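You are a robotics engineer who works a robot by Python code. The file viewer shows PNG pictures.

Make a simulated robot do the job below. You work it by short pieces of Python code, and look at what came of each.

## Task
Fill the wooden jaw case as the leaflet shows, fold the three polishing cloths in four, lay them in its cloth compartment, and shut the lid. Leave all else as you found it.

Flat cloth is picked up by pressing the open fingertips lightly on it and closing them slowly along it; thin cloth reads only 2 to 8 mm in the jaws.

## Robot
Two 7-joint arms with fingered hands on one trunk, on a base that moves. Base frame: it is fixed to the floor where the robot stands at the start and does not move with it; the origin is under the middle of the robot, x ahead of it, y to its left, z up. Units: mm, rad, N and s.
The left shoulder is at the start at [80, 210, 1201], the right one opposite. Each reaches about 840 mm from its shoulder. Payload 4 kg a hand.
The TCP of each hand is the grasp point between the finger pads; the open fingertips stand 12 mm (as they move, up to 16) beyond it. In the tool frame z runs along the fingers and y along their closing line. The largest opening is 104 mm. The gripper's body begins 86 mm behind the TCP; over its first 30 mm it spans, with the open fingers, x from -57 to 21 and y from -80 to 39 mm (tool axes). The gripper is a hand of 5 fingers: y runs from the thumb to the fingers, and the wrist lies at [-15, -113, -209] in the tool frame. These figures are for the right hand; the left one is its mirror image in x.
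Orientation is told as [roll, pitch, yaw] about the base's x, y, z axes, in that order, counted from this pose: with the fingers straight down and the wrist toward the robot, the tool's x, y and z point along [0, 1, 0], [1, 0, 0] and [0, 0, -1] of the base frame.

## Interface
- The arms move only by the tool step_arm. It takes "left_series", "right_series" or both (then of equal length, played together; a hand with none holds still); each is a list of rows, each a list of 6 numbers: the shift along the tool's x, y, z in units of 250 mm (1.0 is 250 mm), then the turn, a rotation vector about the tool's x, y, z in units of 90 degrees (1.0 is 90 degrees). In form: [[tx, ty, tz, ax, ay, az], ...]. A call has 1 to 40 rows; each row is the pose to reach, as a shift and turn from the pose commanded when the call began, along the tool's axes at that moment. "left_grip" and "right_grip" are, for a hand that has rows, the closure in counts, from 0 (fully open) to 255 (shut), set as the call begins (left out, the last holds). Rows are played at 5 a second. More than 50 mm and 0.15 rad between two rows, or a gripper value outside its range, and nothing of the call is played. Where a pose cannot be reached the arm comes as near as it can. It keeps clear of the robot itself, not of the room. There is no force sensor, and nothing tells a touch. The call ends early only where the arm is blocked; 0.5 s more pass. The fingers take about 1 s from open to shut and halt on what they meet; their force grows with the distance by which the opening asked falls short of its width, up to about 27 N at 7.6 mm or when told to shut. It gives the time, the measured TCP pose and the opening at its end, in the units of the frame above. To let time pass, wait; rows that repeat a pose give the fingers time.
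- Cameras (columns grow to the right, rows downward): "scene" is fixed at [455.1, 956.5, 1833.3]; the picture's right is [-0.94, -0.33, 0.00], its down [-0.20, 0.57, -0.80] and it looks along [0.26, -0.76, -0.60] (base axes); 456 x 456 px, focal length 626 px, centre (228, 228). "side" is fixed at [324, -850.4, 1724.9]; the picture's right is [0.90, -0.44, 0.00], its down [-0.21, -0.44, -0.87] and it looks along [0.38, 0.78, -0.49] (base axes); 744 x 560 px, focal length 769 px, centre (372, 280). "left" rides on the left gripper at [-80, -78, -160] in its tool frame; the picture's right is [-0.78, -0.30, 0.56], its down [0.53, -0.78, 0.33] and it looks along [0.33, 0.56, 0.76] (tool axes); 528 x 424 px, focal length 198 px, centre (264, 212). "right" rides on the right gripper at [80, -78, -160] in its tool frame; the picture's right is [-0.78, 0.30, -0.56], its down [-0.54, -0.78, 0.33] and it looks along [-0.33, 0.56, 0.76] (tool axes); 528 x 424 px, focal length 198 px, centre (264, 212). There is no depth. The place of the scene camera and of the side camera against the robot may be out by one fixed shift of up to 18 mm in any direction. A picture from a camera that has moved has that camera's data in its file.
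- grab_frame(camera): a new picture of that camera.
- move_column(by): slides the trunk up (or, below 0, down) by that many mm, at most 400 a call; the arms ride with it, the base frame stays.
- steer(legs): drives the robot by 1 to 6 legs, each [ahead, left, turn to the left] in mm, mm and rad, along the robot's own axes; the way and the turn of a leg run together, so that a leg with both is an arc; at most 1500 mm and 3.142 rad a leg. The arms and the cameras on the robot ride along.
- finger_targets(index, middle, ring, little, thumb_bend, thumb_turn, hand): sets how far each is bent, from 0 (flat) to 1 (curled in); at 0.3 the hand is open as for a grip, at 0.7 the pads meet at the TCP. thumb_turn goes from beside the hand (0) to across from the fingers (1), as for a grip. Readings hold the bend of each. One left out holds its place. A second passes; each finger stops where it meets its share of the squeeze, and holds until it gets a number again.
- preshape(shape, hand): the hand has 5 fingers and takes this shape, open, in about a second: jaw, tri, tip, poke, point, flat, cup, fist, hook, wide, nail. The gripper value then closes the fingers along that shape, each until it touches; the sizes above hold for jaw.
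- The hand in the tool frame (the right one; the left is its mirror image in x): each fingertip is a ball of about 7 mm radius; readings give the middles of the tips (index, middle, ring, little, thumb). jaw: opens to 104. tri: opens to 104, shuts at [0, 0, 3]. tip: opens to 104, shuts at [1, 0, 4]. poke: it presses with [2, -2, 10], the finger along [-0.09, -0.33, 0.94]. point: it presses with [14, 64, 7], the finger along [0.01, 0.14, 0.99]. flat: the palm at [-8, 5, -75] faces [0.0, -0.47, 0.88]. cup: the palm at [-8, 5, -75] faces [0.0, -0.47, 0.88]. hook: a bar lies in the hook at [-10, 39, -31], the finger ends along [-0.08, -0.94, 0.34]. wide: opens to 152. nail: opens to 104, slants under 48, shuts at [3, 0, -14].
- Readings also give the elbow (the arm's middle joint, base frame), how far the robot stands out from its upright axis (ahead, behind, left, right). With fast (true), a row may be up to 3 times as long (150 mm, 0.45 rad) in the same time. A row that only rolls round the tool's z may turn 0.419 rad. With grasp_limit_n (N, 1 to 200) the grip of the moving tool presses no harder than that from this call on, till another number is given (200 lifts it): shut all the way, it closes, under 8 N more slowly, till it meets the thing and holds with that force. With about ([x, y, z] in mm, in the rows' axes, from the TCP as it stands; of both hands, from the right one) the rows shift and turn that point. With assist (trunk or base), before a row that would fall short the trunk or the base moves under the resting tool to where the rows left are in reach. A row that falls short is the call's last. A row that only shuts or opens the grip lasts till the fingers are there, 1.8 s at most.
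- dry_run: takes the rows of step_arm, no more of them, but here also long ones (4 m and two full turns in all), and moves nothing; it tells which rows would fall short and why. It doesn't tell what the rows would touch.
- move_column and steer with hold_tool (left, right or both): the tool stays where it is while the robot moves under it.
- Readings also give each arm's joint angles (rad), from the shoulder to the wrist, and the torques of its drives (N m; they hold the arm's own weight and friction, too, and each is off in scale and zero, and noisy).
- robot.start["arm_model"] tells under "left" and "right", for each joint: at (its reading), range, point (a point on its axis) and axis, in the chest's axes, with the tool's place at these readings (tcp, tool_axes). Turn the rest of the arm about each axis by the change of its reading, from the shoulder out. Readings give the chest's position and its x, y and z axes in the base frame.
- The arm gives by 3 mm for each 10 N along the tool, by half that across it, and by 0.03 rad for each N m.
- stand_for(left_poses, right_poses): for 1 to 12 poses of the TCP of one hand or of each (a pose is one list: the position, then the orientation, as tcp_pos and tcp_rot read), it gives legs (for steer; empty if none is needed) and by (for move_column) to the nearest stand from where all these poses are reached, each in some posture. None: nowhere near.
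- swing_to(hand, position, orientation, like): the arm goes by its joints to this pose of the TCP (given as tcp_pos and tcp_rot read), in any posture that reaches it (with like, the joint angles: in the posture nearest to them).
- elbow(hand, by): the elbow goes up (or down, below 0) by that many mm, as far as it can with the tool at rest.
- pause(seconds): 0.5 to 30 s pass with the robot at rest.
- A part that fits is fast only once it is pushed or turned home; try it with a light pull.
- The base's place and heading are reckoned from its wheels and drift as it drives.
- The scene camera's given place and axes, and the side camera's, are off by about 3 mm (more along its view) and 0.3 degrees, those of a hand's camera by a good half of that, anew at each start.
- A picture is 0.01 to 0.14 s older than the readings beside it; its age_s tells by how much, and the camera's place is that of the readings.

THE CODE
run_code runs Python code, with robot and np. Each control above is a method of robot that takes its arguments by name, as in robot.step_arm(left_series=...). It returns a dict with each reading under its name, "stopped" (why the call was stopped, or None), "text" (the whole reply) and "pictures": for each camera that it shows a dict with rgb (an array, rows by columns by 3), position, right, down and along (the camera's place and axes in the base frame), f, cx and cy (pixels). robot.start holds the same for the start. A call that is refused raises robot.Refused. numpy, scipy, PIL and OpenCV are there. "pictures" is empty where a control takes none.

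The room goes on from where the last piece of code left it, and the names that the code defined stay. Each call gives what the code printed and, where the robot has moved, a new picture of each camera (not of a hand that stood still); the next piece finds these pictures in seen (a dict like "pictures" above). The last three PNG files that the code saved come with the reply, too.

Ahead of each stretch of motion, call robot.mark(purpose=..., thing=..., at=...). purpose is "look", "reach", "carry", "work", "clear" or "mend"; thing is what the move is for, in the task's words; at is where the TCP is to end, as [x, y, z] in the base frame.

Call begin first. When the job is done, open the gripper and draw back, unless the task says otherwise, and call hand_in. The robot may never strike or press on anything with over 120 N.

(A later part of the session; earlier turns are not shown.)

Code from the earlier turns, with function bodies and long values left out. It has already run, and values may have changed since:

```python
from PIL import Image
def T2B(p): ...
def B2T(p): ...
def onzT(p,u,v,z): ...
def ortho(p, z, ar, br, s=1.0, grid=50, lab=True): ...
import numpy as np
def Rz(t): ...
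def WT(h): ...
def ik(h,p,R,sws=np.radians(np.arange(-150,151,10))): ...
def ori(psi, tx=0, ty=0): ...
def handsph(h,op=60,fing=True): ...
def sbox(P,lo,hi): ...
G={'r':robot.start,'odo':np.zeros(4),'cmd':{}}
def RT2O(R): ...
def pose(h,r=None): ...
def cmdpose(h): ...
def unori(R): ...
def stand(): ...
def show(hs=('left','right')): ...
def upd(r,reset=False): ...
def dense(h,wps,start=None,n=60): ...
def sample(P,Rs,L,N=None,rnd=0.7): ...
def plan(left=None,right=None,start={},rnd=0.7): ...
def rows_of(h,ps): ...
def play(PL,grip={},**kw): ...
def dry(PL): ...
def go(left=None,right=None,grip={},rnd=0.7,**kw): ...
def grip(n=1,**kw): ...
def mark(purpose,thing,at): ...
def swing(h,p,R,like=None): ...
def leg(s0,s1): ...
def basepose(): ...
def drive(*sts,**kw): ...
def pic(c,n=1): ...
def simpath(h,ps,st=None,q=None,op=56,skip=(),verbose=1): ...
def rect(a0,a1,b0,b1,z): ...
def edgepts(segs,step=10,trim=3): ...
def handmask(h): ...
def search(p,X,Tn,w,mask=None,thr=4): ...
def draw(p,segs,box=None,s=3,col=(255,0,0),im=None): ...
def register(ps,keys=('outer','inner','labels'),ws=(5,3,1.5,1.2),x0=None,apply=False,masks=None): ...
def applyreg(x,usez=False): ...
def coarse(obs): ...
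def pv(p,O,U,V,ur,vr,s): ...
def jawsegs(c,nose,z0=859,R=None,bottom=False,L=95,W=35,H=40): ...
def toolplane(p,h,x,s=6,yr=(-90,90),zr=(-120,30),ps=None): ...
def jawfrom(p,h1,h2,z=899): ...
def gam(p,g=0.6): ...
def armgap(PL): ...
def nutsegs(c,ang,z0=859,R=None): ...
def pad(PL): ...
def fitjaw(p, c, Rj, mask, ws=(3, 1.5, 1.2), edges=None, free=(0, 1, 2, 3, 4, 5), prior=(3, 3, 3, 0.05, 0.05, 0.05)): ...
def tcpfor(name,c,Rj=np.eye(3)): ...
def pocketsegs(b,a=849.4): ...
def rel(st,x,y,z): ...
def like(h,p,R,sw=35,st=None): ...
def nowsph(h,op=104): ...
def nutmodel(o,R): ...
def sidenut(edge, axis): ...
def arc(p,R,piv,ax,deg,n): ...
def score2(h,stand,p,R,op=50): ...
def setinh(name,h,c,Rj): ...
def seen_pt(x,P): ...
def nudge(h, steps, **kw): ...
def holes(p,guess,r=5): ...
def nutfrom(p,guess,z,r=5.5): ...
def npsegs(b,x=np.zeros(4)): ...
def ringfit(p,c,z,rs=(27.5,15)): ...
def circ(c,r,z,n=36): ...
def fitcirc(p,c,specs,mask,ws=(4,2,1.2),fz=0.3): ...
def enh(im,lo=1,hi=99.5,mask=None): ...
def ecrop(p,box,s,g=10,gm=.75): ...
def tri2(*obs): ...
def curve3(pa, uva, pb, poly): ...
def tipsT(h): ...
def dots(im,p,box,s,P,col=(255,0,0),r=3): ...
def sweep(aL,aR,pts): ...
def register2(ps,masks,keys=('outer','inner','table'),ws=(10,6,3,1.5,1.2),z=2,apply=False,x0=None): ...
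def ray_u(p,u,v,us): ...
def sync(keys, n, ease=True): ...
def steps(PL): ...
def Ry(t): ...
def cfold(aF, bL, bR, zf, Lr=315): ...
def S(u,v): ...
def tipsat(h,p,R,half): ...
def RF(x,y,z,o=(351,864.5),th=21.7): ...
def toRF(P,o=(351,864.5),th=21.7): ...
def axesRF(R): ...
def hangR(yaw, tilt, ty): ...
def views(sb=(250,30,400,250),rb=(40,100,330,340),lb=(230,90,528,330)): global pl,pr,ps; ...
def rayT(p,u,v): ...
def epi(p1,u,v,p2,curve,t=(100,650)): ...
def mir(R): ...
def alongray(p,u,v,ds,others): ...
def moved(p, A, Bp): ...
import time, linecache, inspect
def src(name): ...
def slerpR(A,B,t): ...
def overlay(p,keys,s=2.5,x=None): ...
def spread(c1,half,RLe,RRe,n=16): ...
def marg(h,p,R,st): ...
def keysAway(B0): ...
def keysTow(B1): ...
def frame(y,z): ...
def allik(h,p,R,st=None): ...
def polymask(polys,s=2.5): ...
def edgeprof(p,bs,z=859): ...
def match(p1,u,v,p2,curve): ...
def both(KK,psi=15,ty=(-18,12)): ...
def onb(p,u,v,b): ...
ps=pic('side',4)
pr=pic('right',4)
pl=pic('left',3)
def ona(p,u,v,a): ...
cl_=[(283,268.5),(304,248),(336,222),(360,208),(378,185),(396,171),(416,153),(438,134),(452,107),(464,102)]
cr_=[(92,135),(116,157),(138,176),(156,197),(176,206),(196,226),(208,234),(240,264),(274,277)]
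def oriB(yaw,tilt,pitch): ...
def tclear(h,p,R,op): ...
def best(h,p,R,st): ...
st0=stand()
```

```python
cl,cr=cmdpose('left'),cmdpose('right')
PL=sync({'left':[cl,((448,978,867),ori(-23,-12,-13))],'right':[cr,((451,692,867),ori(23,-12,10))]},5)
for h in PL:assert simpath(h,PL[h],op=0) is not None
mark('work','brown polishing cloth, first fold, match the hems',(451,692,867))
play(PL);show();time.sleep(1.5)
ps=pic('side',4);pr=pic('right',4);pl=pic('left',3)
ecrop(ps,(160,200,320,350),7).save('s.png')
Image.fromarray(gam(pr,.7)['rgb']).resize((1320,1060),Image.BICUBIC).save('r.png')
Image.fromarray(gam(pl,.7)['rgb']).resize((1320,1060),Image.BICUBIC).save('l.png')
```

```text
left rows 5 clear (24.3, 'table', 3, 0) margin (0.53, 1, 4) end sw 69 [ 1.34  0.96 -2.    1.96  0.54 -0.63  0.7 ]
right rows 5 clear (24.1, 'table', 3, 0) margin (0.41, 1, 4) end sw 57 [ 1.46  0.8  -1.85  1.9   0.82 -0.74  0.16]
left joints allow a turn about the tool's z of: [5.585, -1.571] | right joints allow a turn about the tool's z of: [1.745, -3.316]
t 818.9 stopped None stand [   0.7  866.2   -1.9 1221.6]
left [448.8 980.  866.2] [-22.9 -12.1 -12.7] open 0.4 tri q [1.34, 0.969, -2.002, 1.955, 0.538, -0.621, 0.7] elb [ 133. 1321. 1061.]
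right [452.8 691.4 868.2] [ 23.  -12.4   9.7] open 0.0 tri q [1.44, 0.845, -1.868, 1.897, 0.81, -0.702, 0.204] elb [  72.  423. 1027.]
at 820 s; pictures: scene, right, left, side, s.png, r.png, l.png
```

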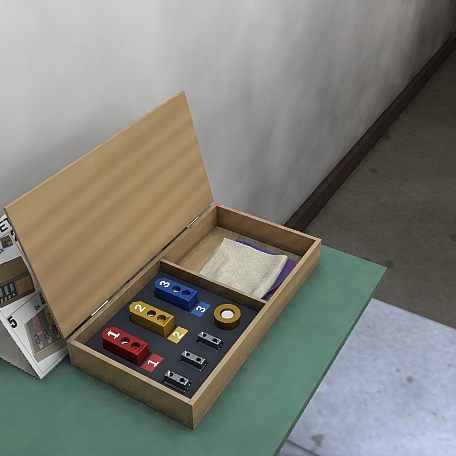

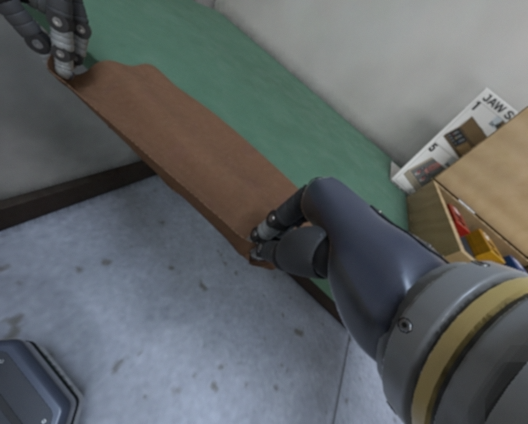

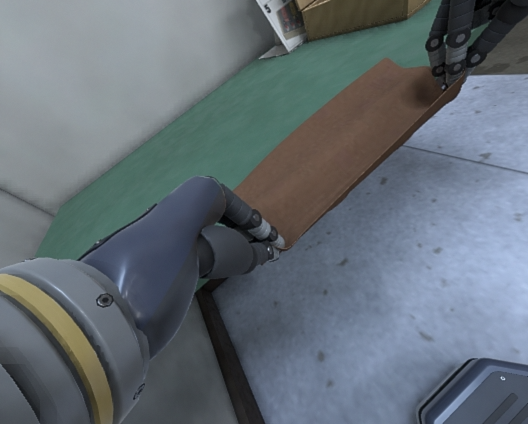

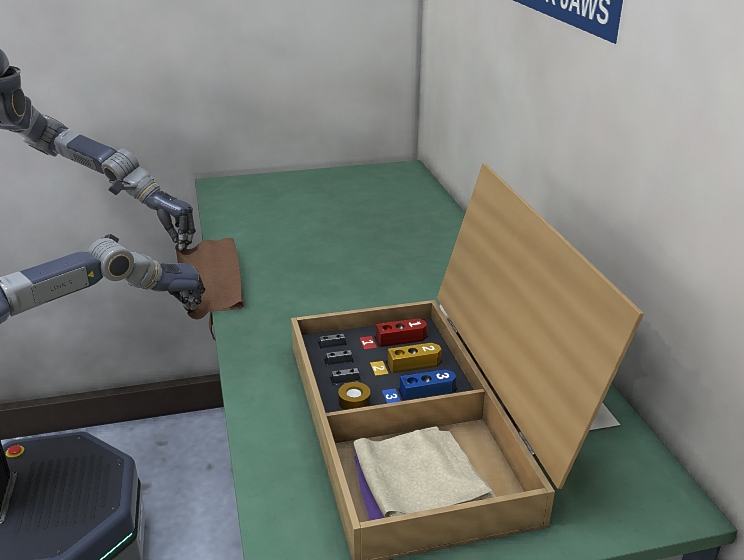

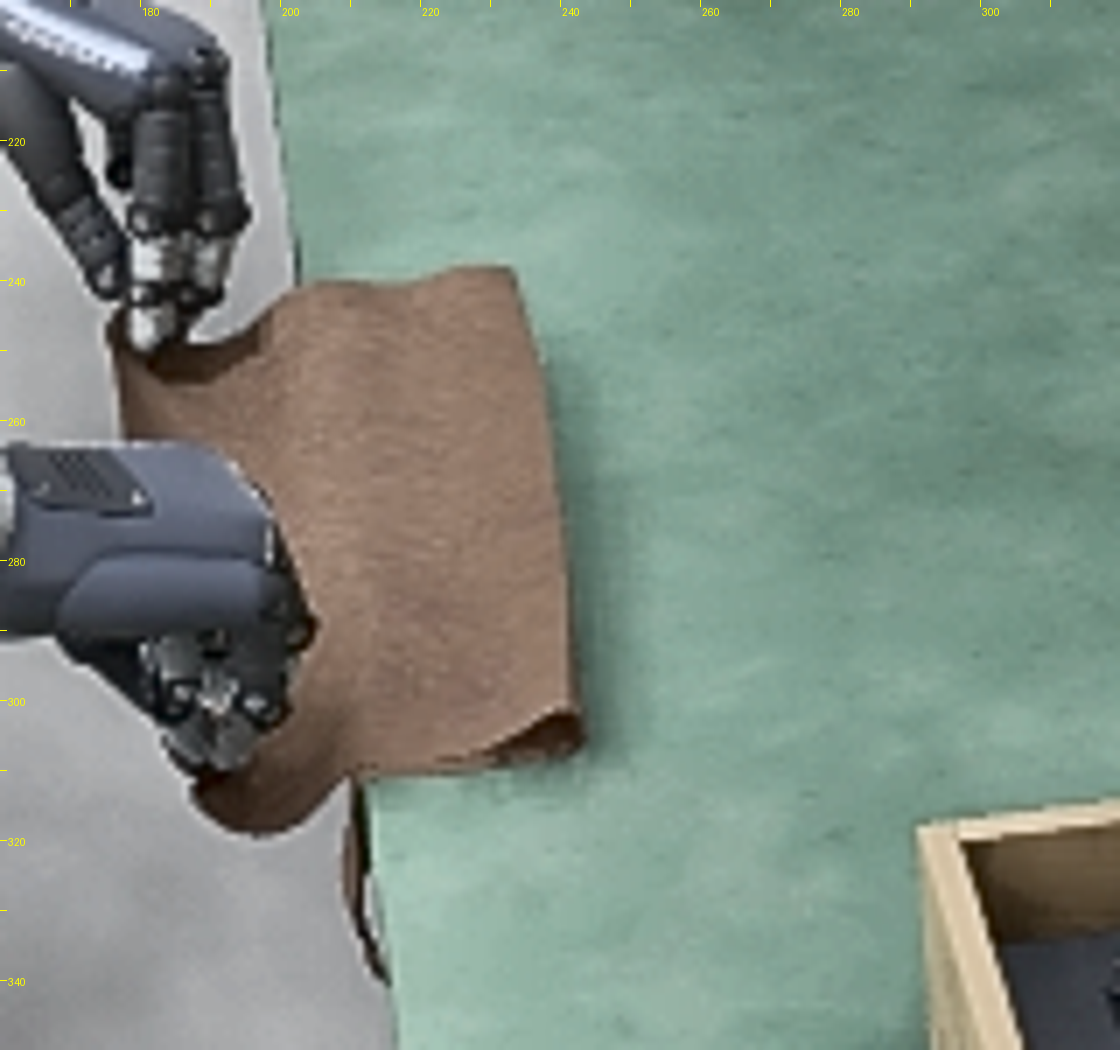

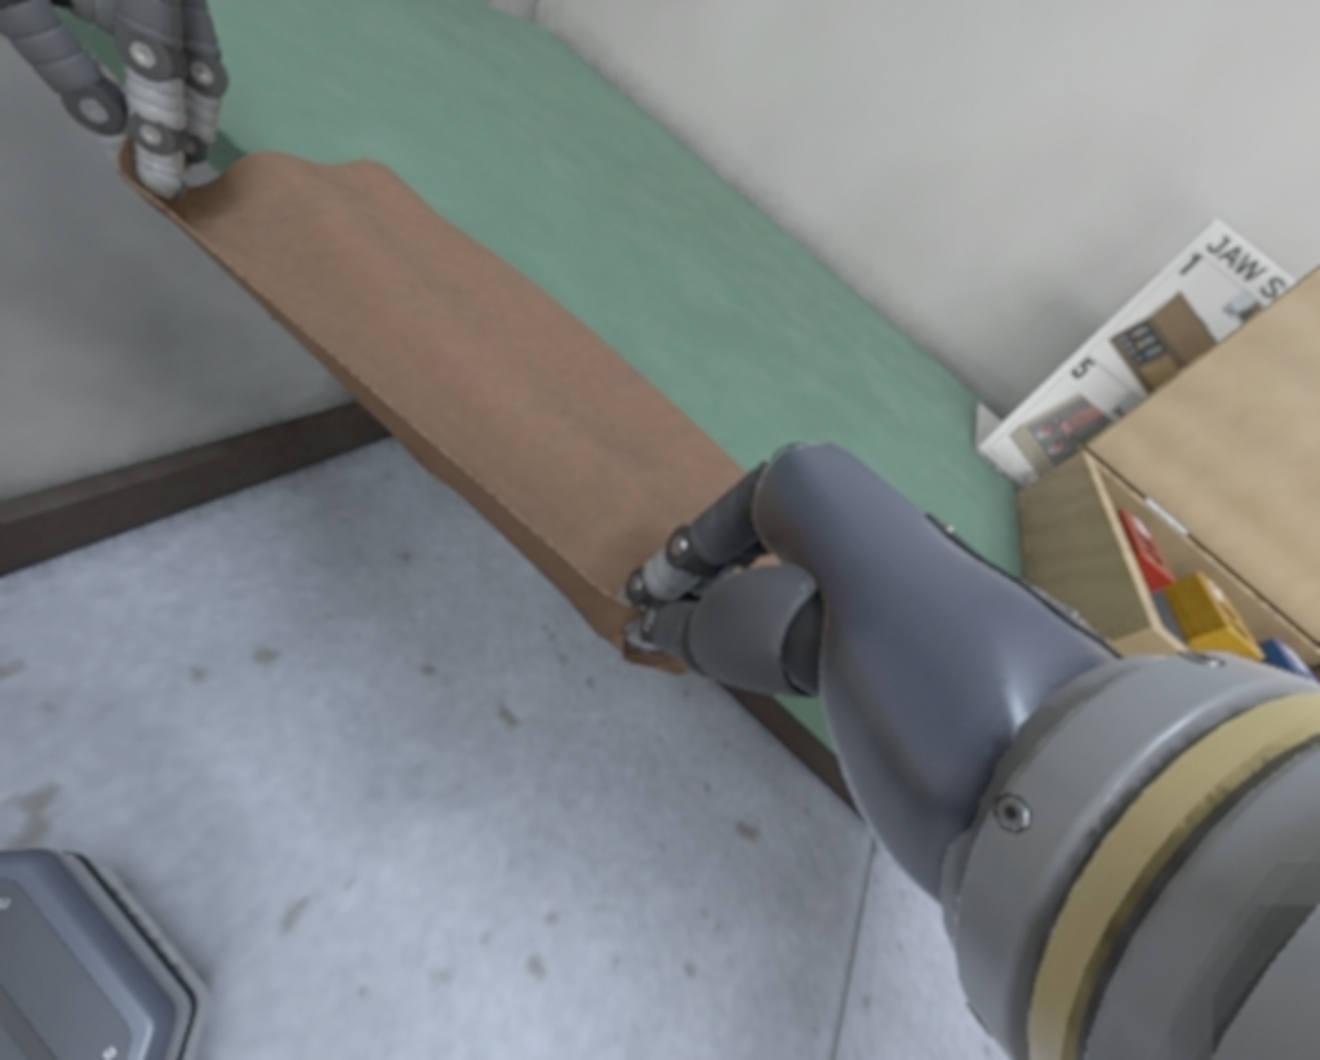

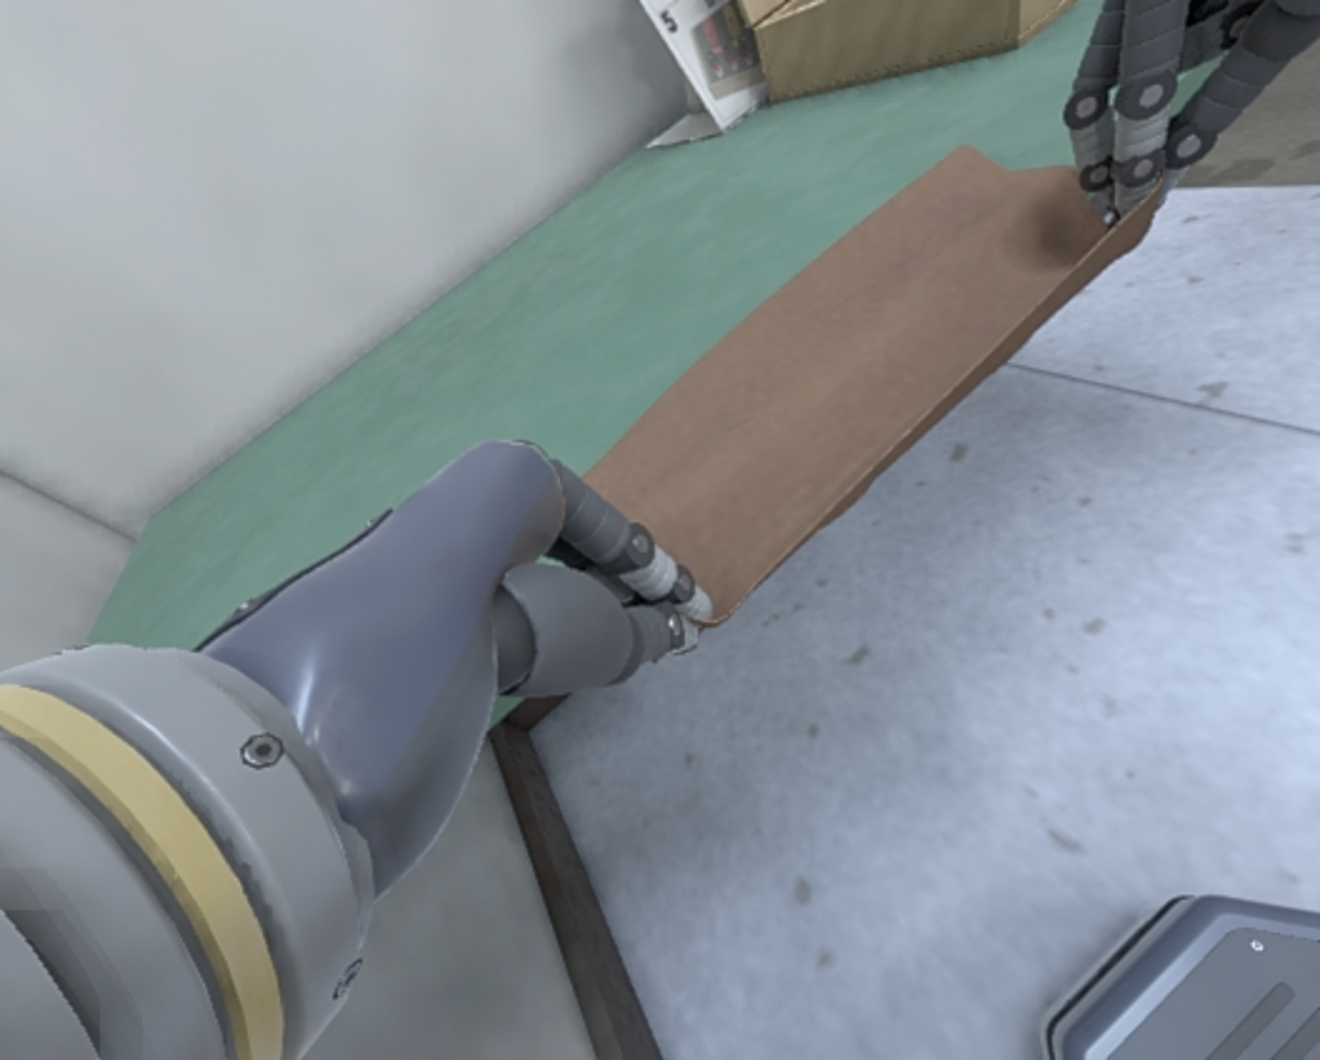

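```python
cl,cr=cmdpose('left'),cmdpose('right')
bc=838
KK=[(462,935,-12,142,21),(520,1010,-12,141,19),(600,1030,-13,141,17),(682,992,-14,141,15),(738,935,-15,141,15),(762,902,-15,141,15)]
K={'left':[((a,bc+h_,z),ori(-ps_,tx,-15)) for a,z,tx,h_,ps_ in KK],'right':[((a,bc-h_,z),ori(ps_,tx,11)) for a,z,tx,h_,ps_ in KK]}
PL=sync({'left':[cl]+K['left'],'right':[cr]+K['right']},20)
steps(PL)
for h in PL:assert simpath(h,PL[h],op=0) is not None
mark('mend','brown polishing cloth, draw it fully onto the table',(762,697,902))
play(PL);show();time.sleep(1.5)
ps=pic('side',4)
ecrop(ps,(170,190,370,350),6).save('s.png')
```

```text
left max mm 34.2 max rad 0.016
right max mm 34.2 max rad 0.016
left rows 20 clear (31.4, 'table', 6, 19) margin (0.52, 4, 3) end sw 69 [ 0.38  1.18 -1.32  0.67  1.4  -0.5   0.  ]
right rows 20 clear (31.3, 'table', 6, 19) margin (0.43, 1, 0) end sw 63 [ 0.32  1.18 -1.19  0.56  1.42 -0.55 -0.22]
left joints allow a turn about the tool's z of: [0.0, 0.0] | right joints allow a turn about the tool's z of: [0.0, 0.0]
t 824.9 stopped None stand [   3.1  865.6   -1.9 1221.2]
left [762.6 981.3 902.7] [-14.8 -15.1 -14.5] open 0.4 tri q [0.398, 1.196, -1.36, 0.689, 1.4, -0.489, 0.033] elb [ 339. 1189. 1108.]
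right [762.9 694.2 902.5] [ 14.8 -15.1  10.9] open 0.0 tri q [0.318, 1.166, -1.124, 0.574, 1.34, -0.572, -0.211] elb [ 321.  539. 1096.]
at 825 s; pictures: scene, right, left, side, s.png
```

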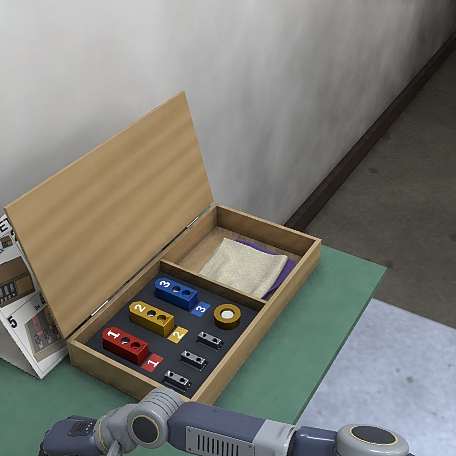

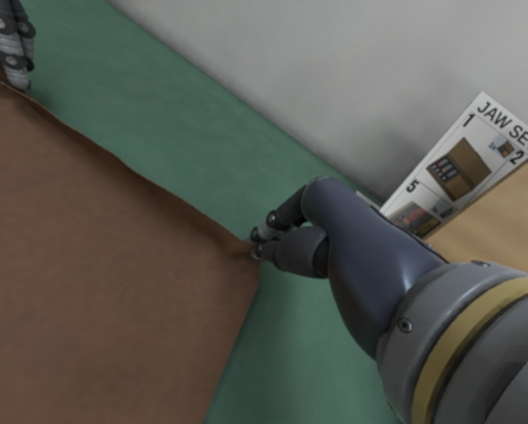

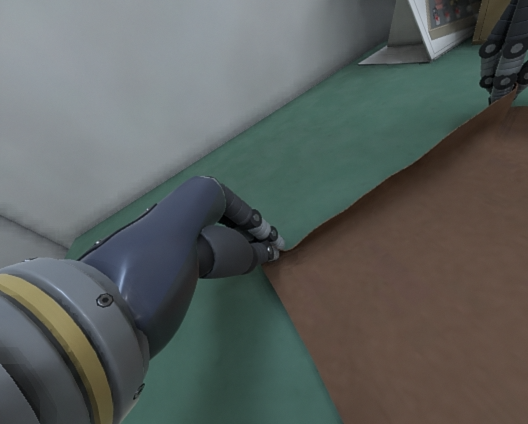

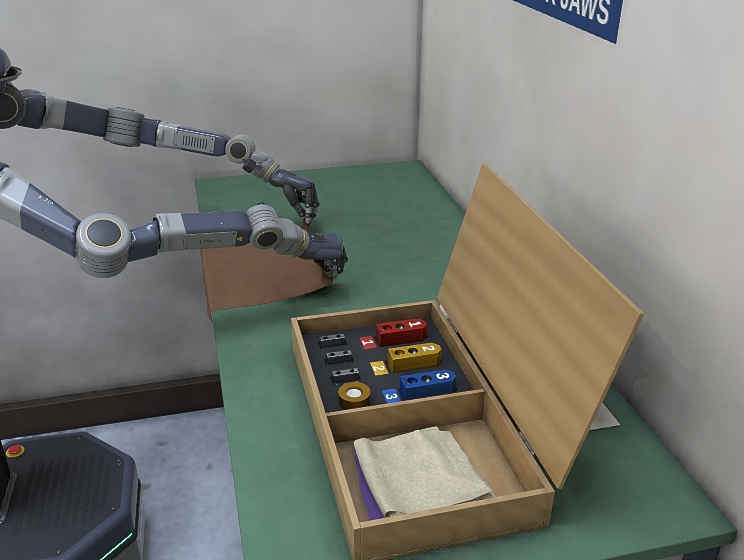

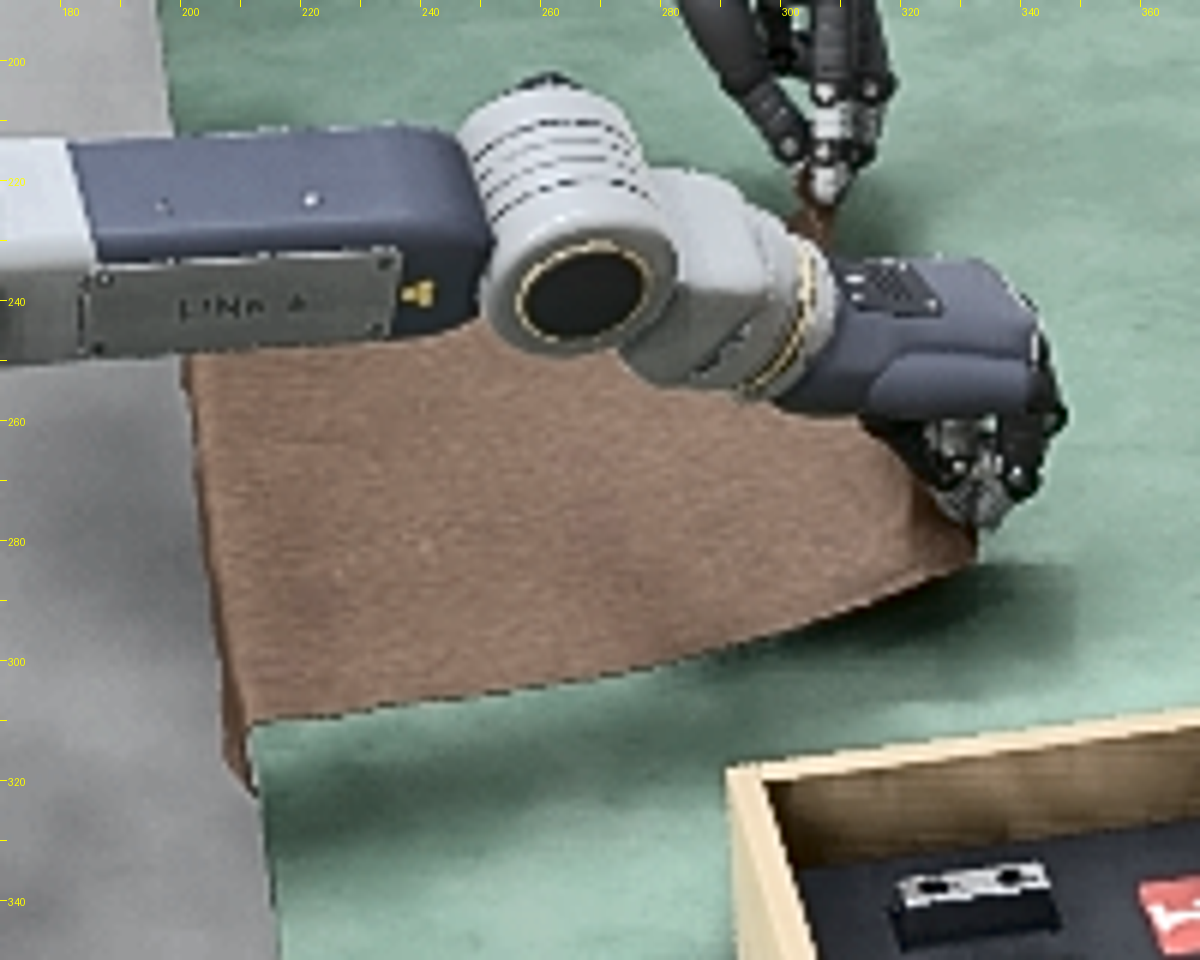

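```python
bp=basepose();print(bp)
mark('mend','brown polishing cloth, draw it fully onto the table',(877,690,902))
drive((bp[0]+115*np.cos(np.radians(bp[2])),bp[1]+115*np.sin(np.radians(bp[2])),bp[2]));time.sleep(1)
ps=pic('side',4);pr=pic('right',4);pl=pic('left',3)
ecrop(ps,(190,180,420,340),5.5).save('s.png');ortho(ps,862,(480,900),(620,1040),2.8).save('o.png');overlay(pl,('outer','inner','table')).save('l.png')
```

```text
(np.float64(-4.8836763999009225), np.float64(868.0483932262798), np.float64(-1.9769648757973566))
[[115.  -0.   0.]]
base [119.  863.3  -2. ]
t 827.2 stopped None stand [ 121.2  863.5   -2.  1221.1]
left [880.8 976.5 901.1] [-14.9 -14.9 -14.9] open 0.4 tri q [0.396, 1.194, -1.353, 0.686, 1.408, -0.494, 0.024] elb [ 453. 1186. 1107.]
right [884.  691.4 903.4] [ 14.7 -15.1  10.9] open 0.0 tri q [0.316, 1.168, -1.122, 0.571, 1.342, -0.572, -0.213] elb [ 438.  537. 1095.]
at 828 s; pictures: scene, right, left, side, s.png, o.png, l.png
```

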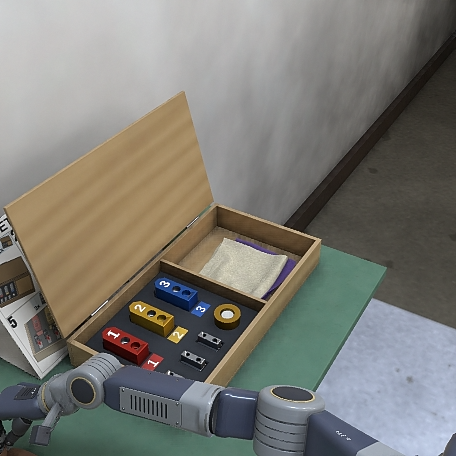

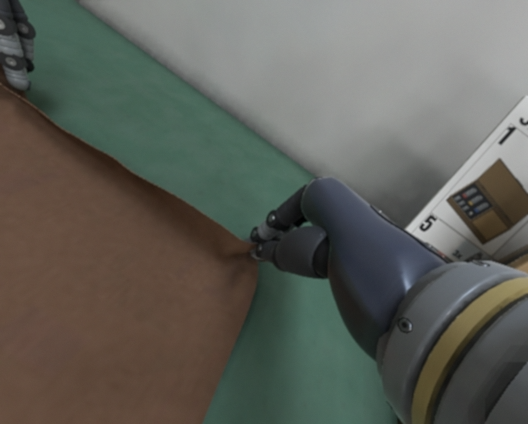

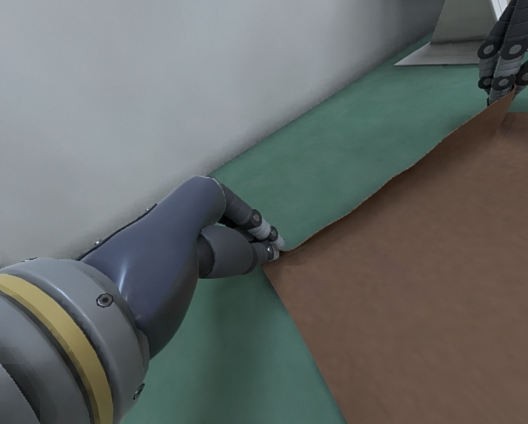

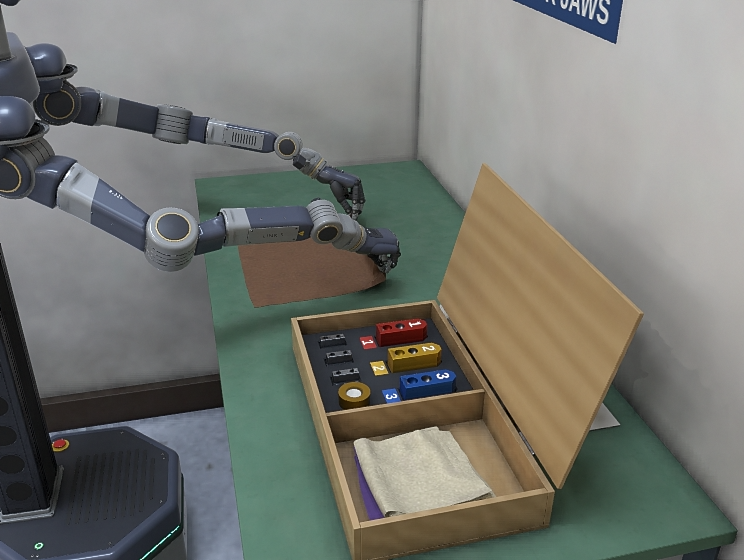

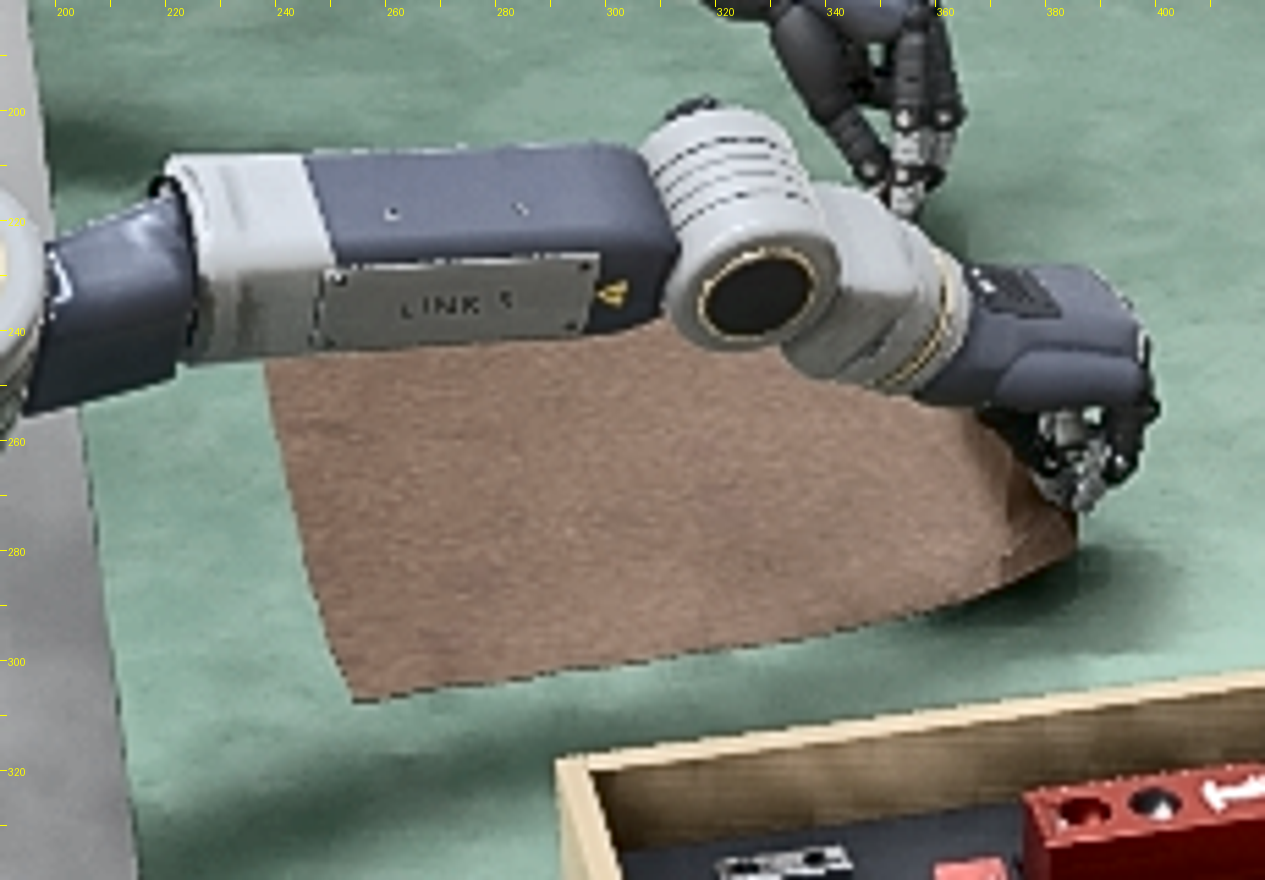

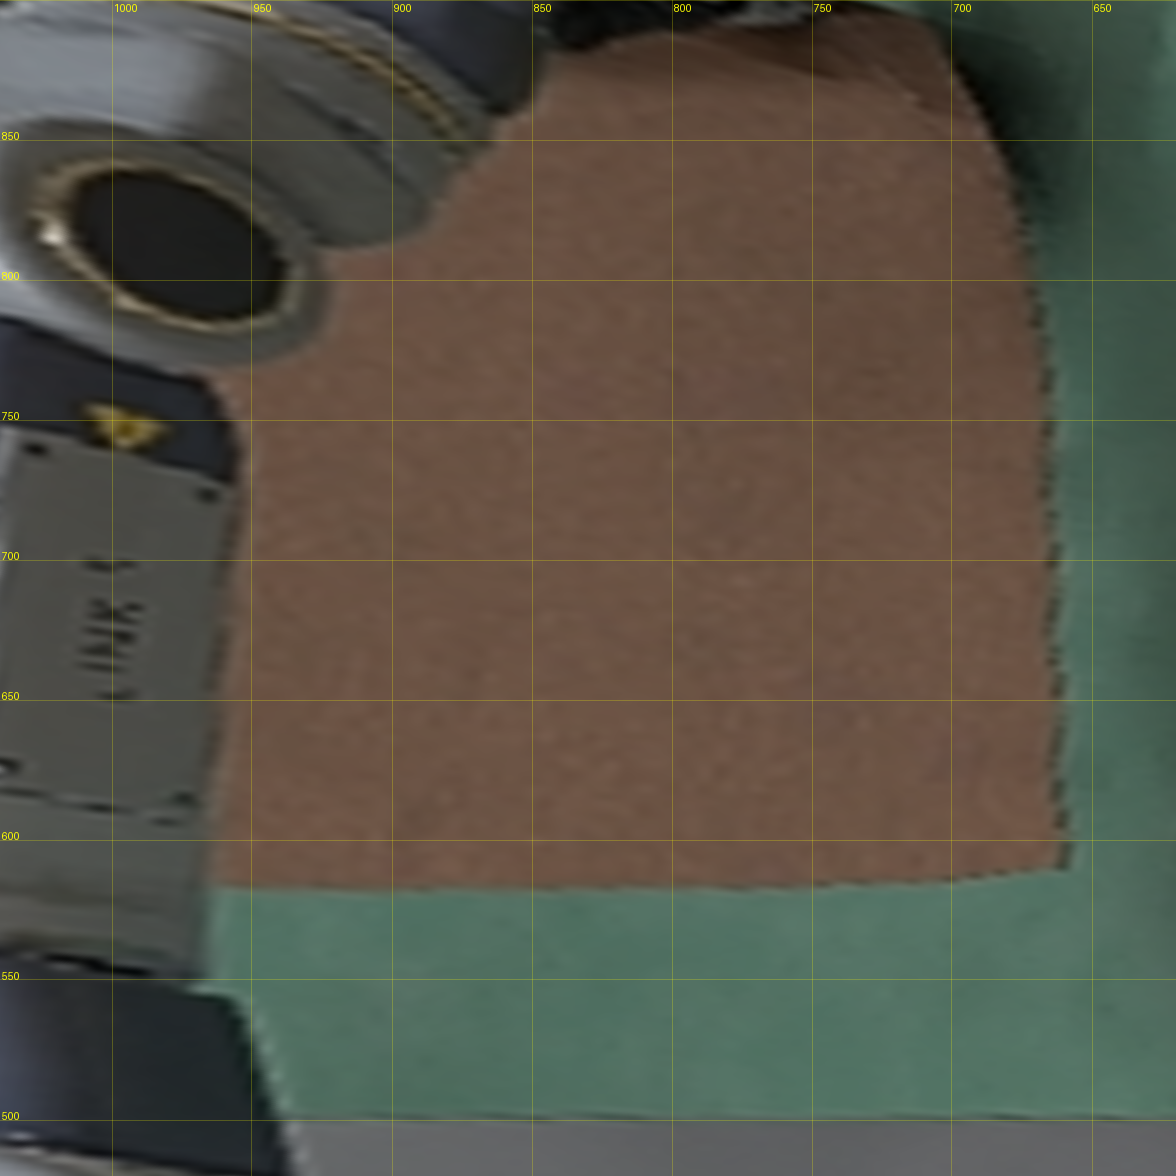

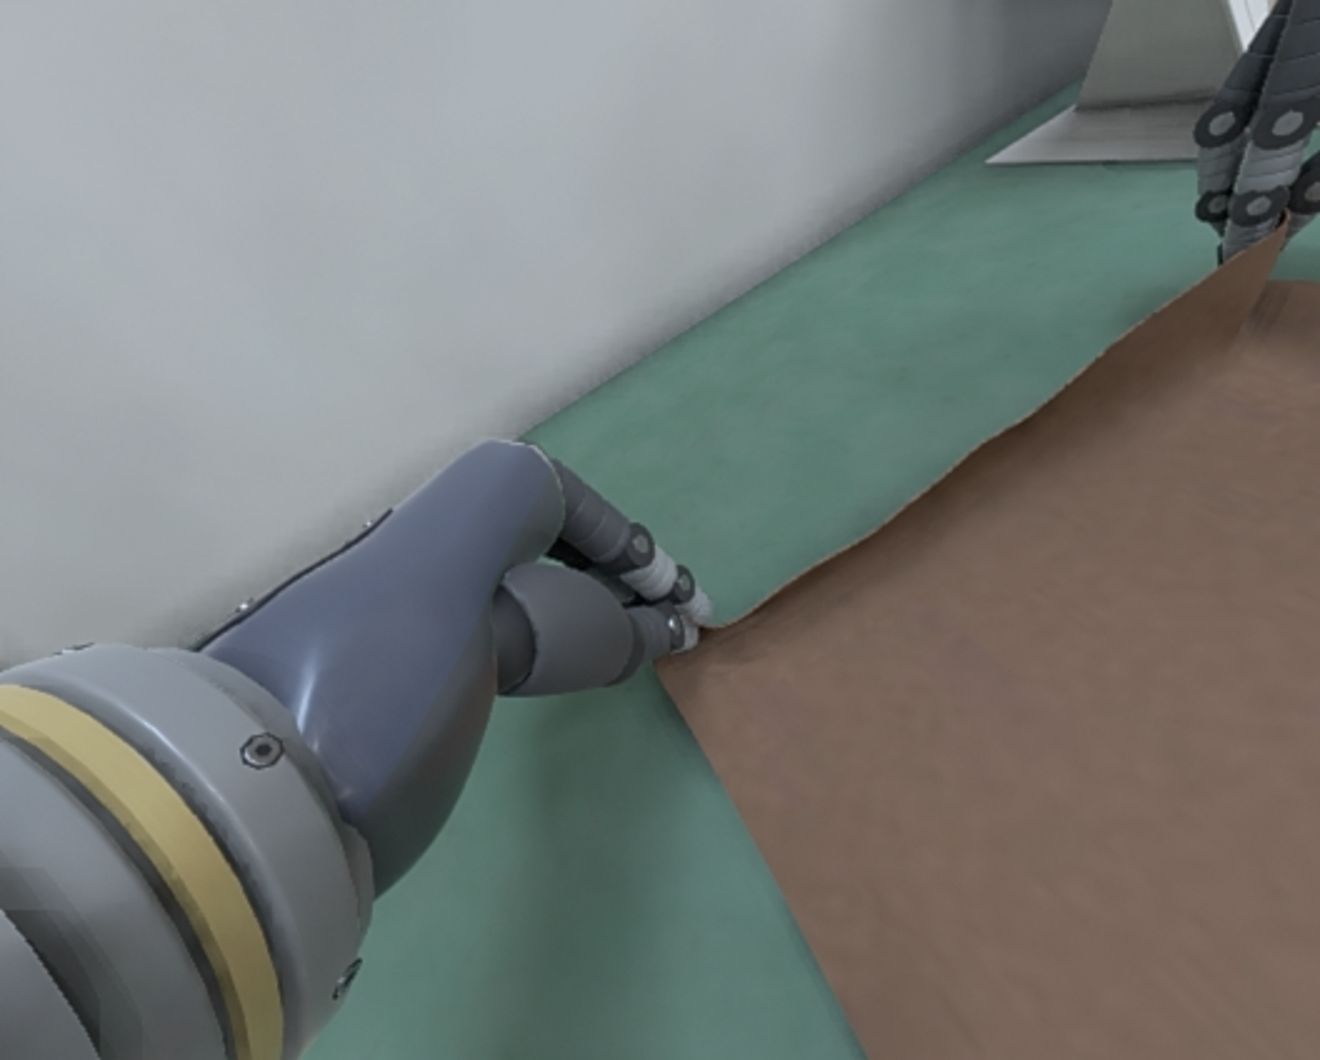

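```python
G['cmd'].clear();cl,cr=cmdpose('left'),cmdpose('right')
bc=834
KK=[(846,952,-15,142,15),(778,992,-15,142,16),(700,986,-15,142,18),(626,944,-14,143,20),(567,885,-12,143,22)]
K={'left':[((a,bc+h_,z),ori(-ps_,tx,-13)) for a,z,tx,h_,ps_ in KK],'right':[((a,bc-h_,z),ori(ps_,tx,10)) for a,z,tx,h_,ps_ in KK]}
PL=sync({'left':[cl]+K['left'],'right':[cr]+K['right']},19)
steps(PL)
for h in PL:assert simpath(h,PL[h],op=0) is not None
mark('work','brown polishing cloth, first fold',(567,691,885))
play(PL);show();time.sleep(1.5)
ps=pic('side',4);pr=pic('right',4);pl=pic('left',3)
ecrop(ps,(190,190,350,340),7).save('s.png');ortho(pl,865,(480,800),(620,1040),2.8).save('l.png');ortho(pr,865,(480,800),(620,1040),2.8).save('r.png')
```

```text
left max mm 26.9 max rad 0.014
right max mm 27.0 max rad 0.014
left rows 19 clear (14.6, 'table', 3, 18) margin (0.54, 1, 18) end sw 72 [ 1.32  1.03 -1.98  2.01  0.53 -0.66  0.79]
right rows 19 clear (14.6, 'table', 6, 18) margin (0.43, 1, 18) end sw 60 [ 1.44  0.87 -1.85  1.96  0.79 -0.76  0.27]
left joints allow a turn about the tool's z of: [4.363, -1.396] | right joints allow a turn about the tool's z of: [1.571, -3.491]
t 832.9 stopped None stand [ 118.9  862.1   -2.  1221. ]
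left [566.3 976.8 884.6] [-21.9 -11.9 -12.8] open 0.4 tri q [1.34, 0.972, -1.953, 2.005, 0.559, -0.695, 0.709] elb [ 255. 1317. 1059.]
right [563.4 690.5 885.2] [ 21.7 -11.8  10.2] open 0.0 tri q [1.461, 0.81, -1.824, 1.962, 0.791, -0.798, 0.223] elb [ 187.  427. 1018.]
at 833 s; pictures: scene, right, left, side, s.png, l.png, r.png
```

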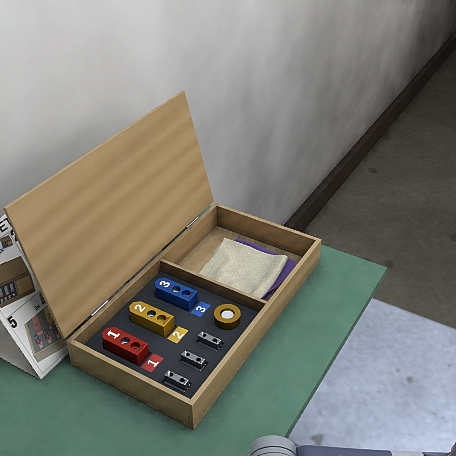

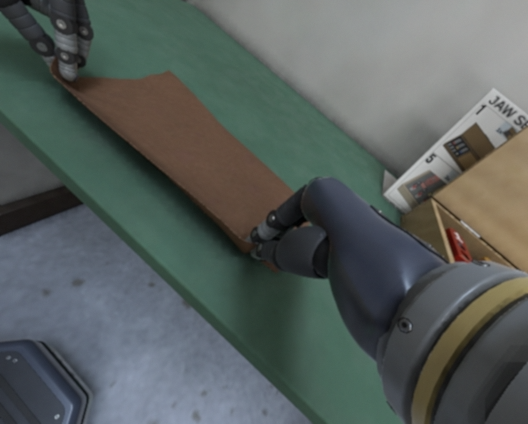

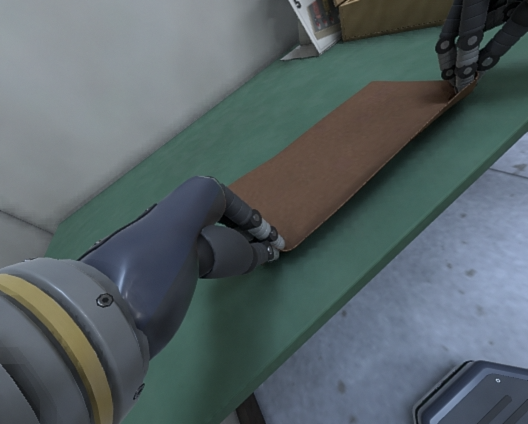

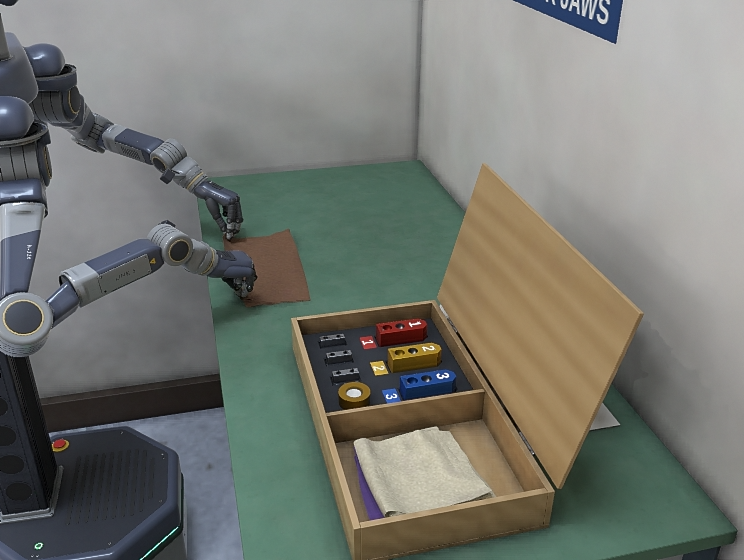

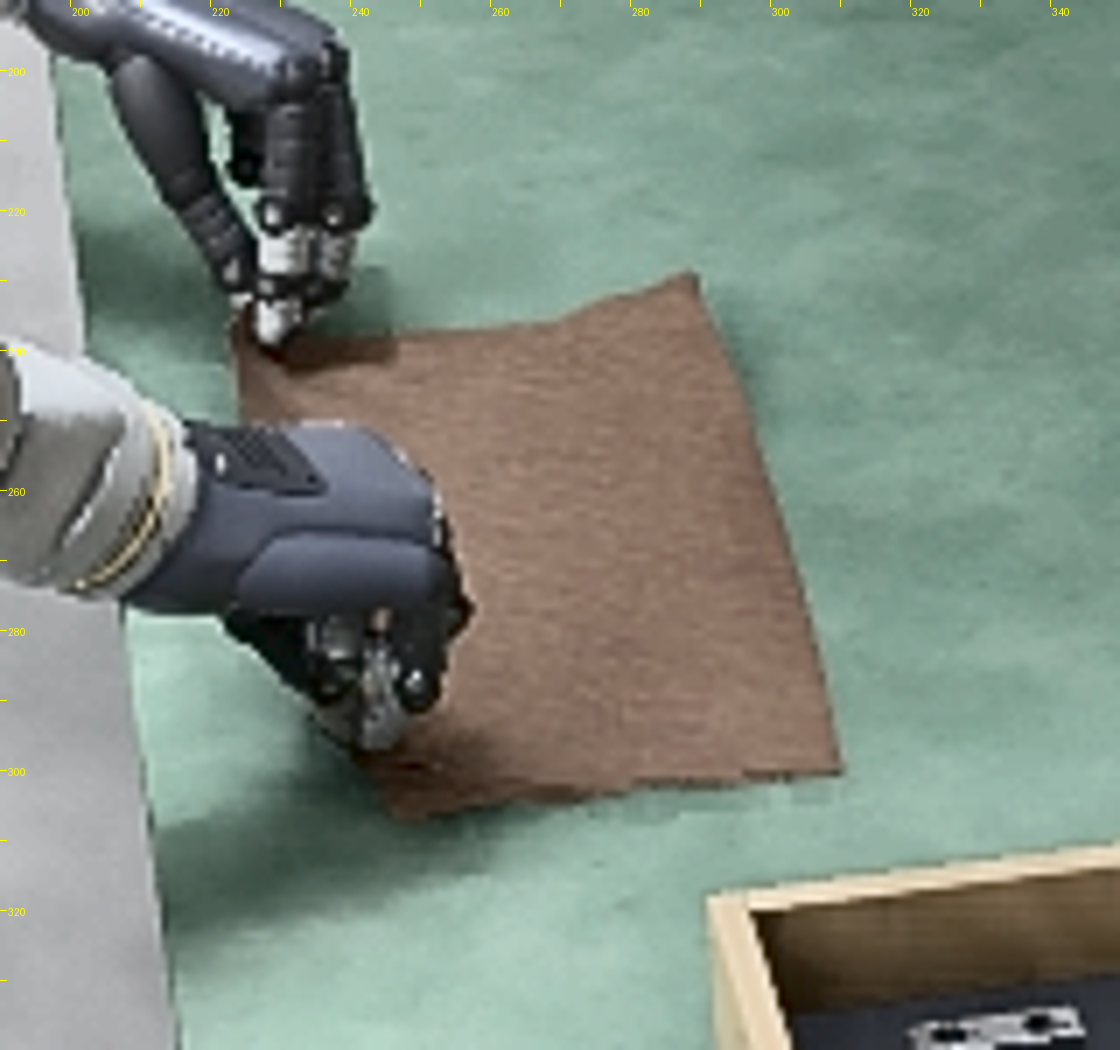

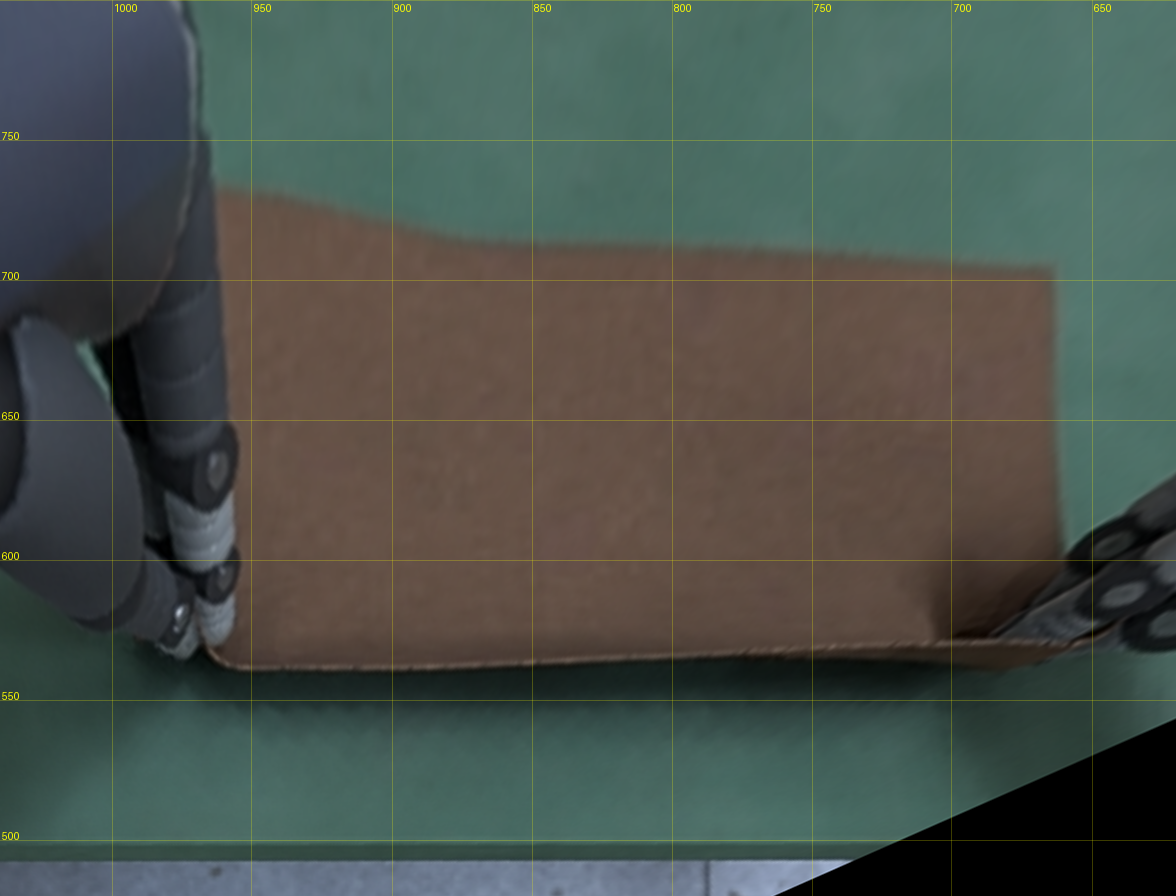

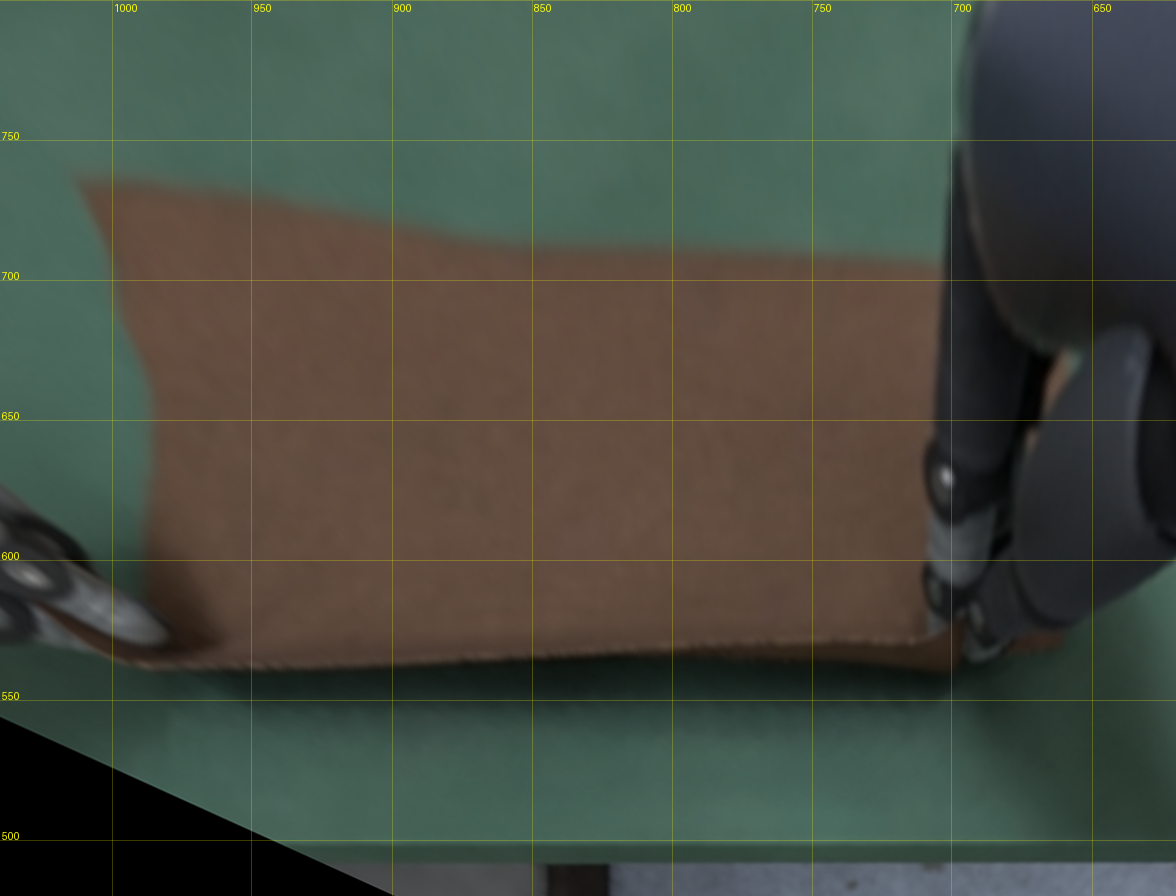

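```python
cl,cr=cmdpose('left'),cmdpose('right')
PL=plan(left=[(cl[0]+[-2,0,3],cl[1],.05),(cl[0]+[-7,2,36],cl[1],.25),((572,1045,975),ori(-15,-8,-32),.6),((610,1095,995),ori(-8,0,-48),.35)],
        right=[(cr[0]+[-2,0,3],cr[1],.05),(cr[0]+[-7,0,36],cr[1],.25),((625,815,972),ori(10,-6,6),.9),((696,964,925),ori(0,0,3),.8)])
steps(PL);print(len(PL['left']),armgap(PL))
for h in PL:simpath(h,PL[h],op=28)
```

```text
left max mm 19.7 max rad 0.08
right max mm 34.1 max rad 0.053
17 [227, 227, 227, 228, 228, 221, 208, 195, 184, 173, 162, 152, 142, 122, 102, 83, 77]
left rows 17 clear (12.4, 'table', 6, 0) margin (0.35, 1, 9) end sw 78 [ 1.45  1.25 -1.61  1.61  2.07 -0.86  0.03]
right rows 17 clear (12.4, 'table', 6, 0) margin (0.42, 1, 0) end sw 57 [-0.17  1.13 -1.15  1.08  0.43 -1.35  1.13]
at 833 s; pictures: none, as the robot has not moved
```

```python
mark('reach','brown polishing cloth, end of the first fold',(700,968,870))
play(PL,{'left':185,'right':185});show();time.sleep(1.5)
ps=pic('side',4);pr=pic('right',4);pl=pic('left',3)
ecrop(ps,(190,190,350,340),7).save('s.png');ortho(pl,865,(500,780),(800,1060),4,20).save('l.png');ecrop(pr,(160,180,400,424),5).save('r.png')
```

```text
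left joints allow a turn about the tool's z of: [1.745, -0.873] | right joints allow a turn about the tool's z of: [1.047, -1.92]
t 838.0 stopped None stand [ 120.1  864.5   -2.  1221.3]
left [ 610.1 1097.3  994.9] [ -8.2   0.1 -48.2] open 30.2 tri q [1.454, 1.222, -1.588, 1.609, 2.033, -0.883, 0.042] elb [ 229. 1351. 1119.]
right [695.5 962.4 925.9] [-0.2  0.1  2.9] open 29.4 tri q [-0.155, 1.143, -1.183, 1.094, 0.454, -1.353, 1.145] elb [ 459.  664. 1091.]
at 838 s; pictures: scene, right, left, side, s.png, l.png, r.png
```

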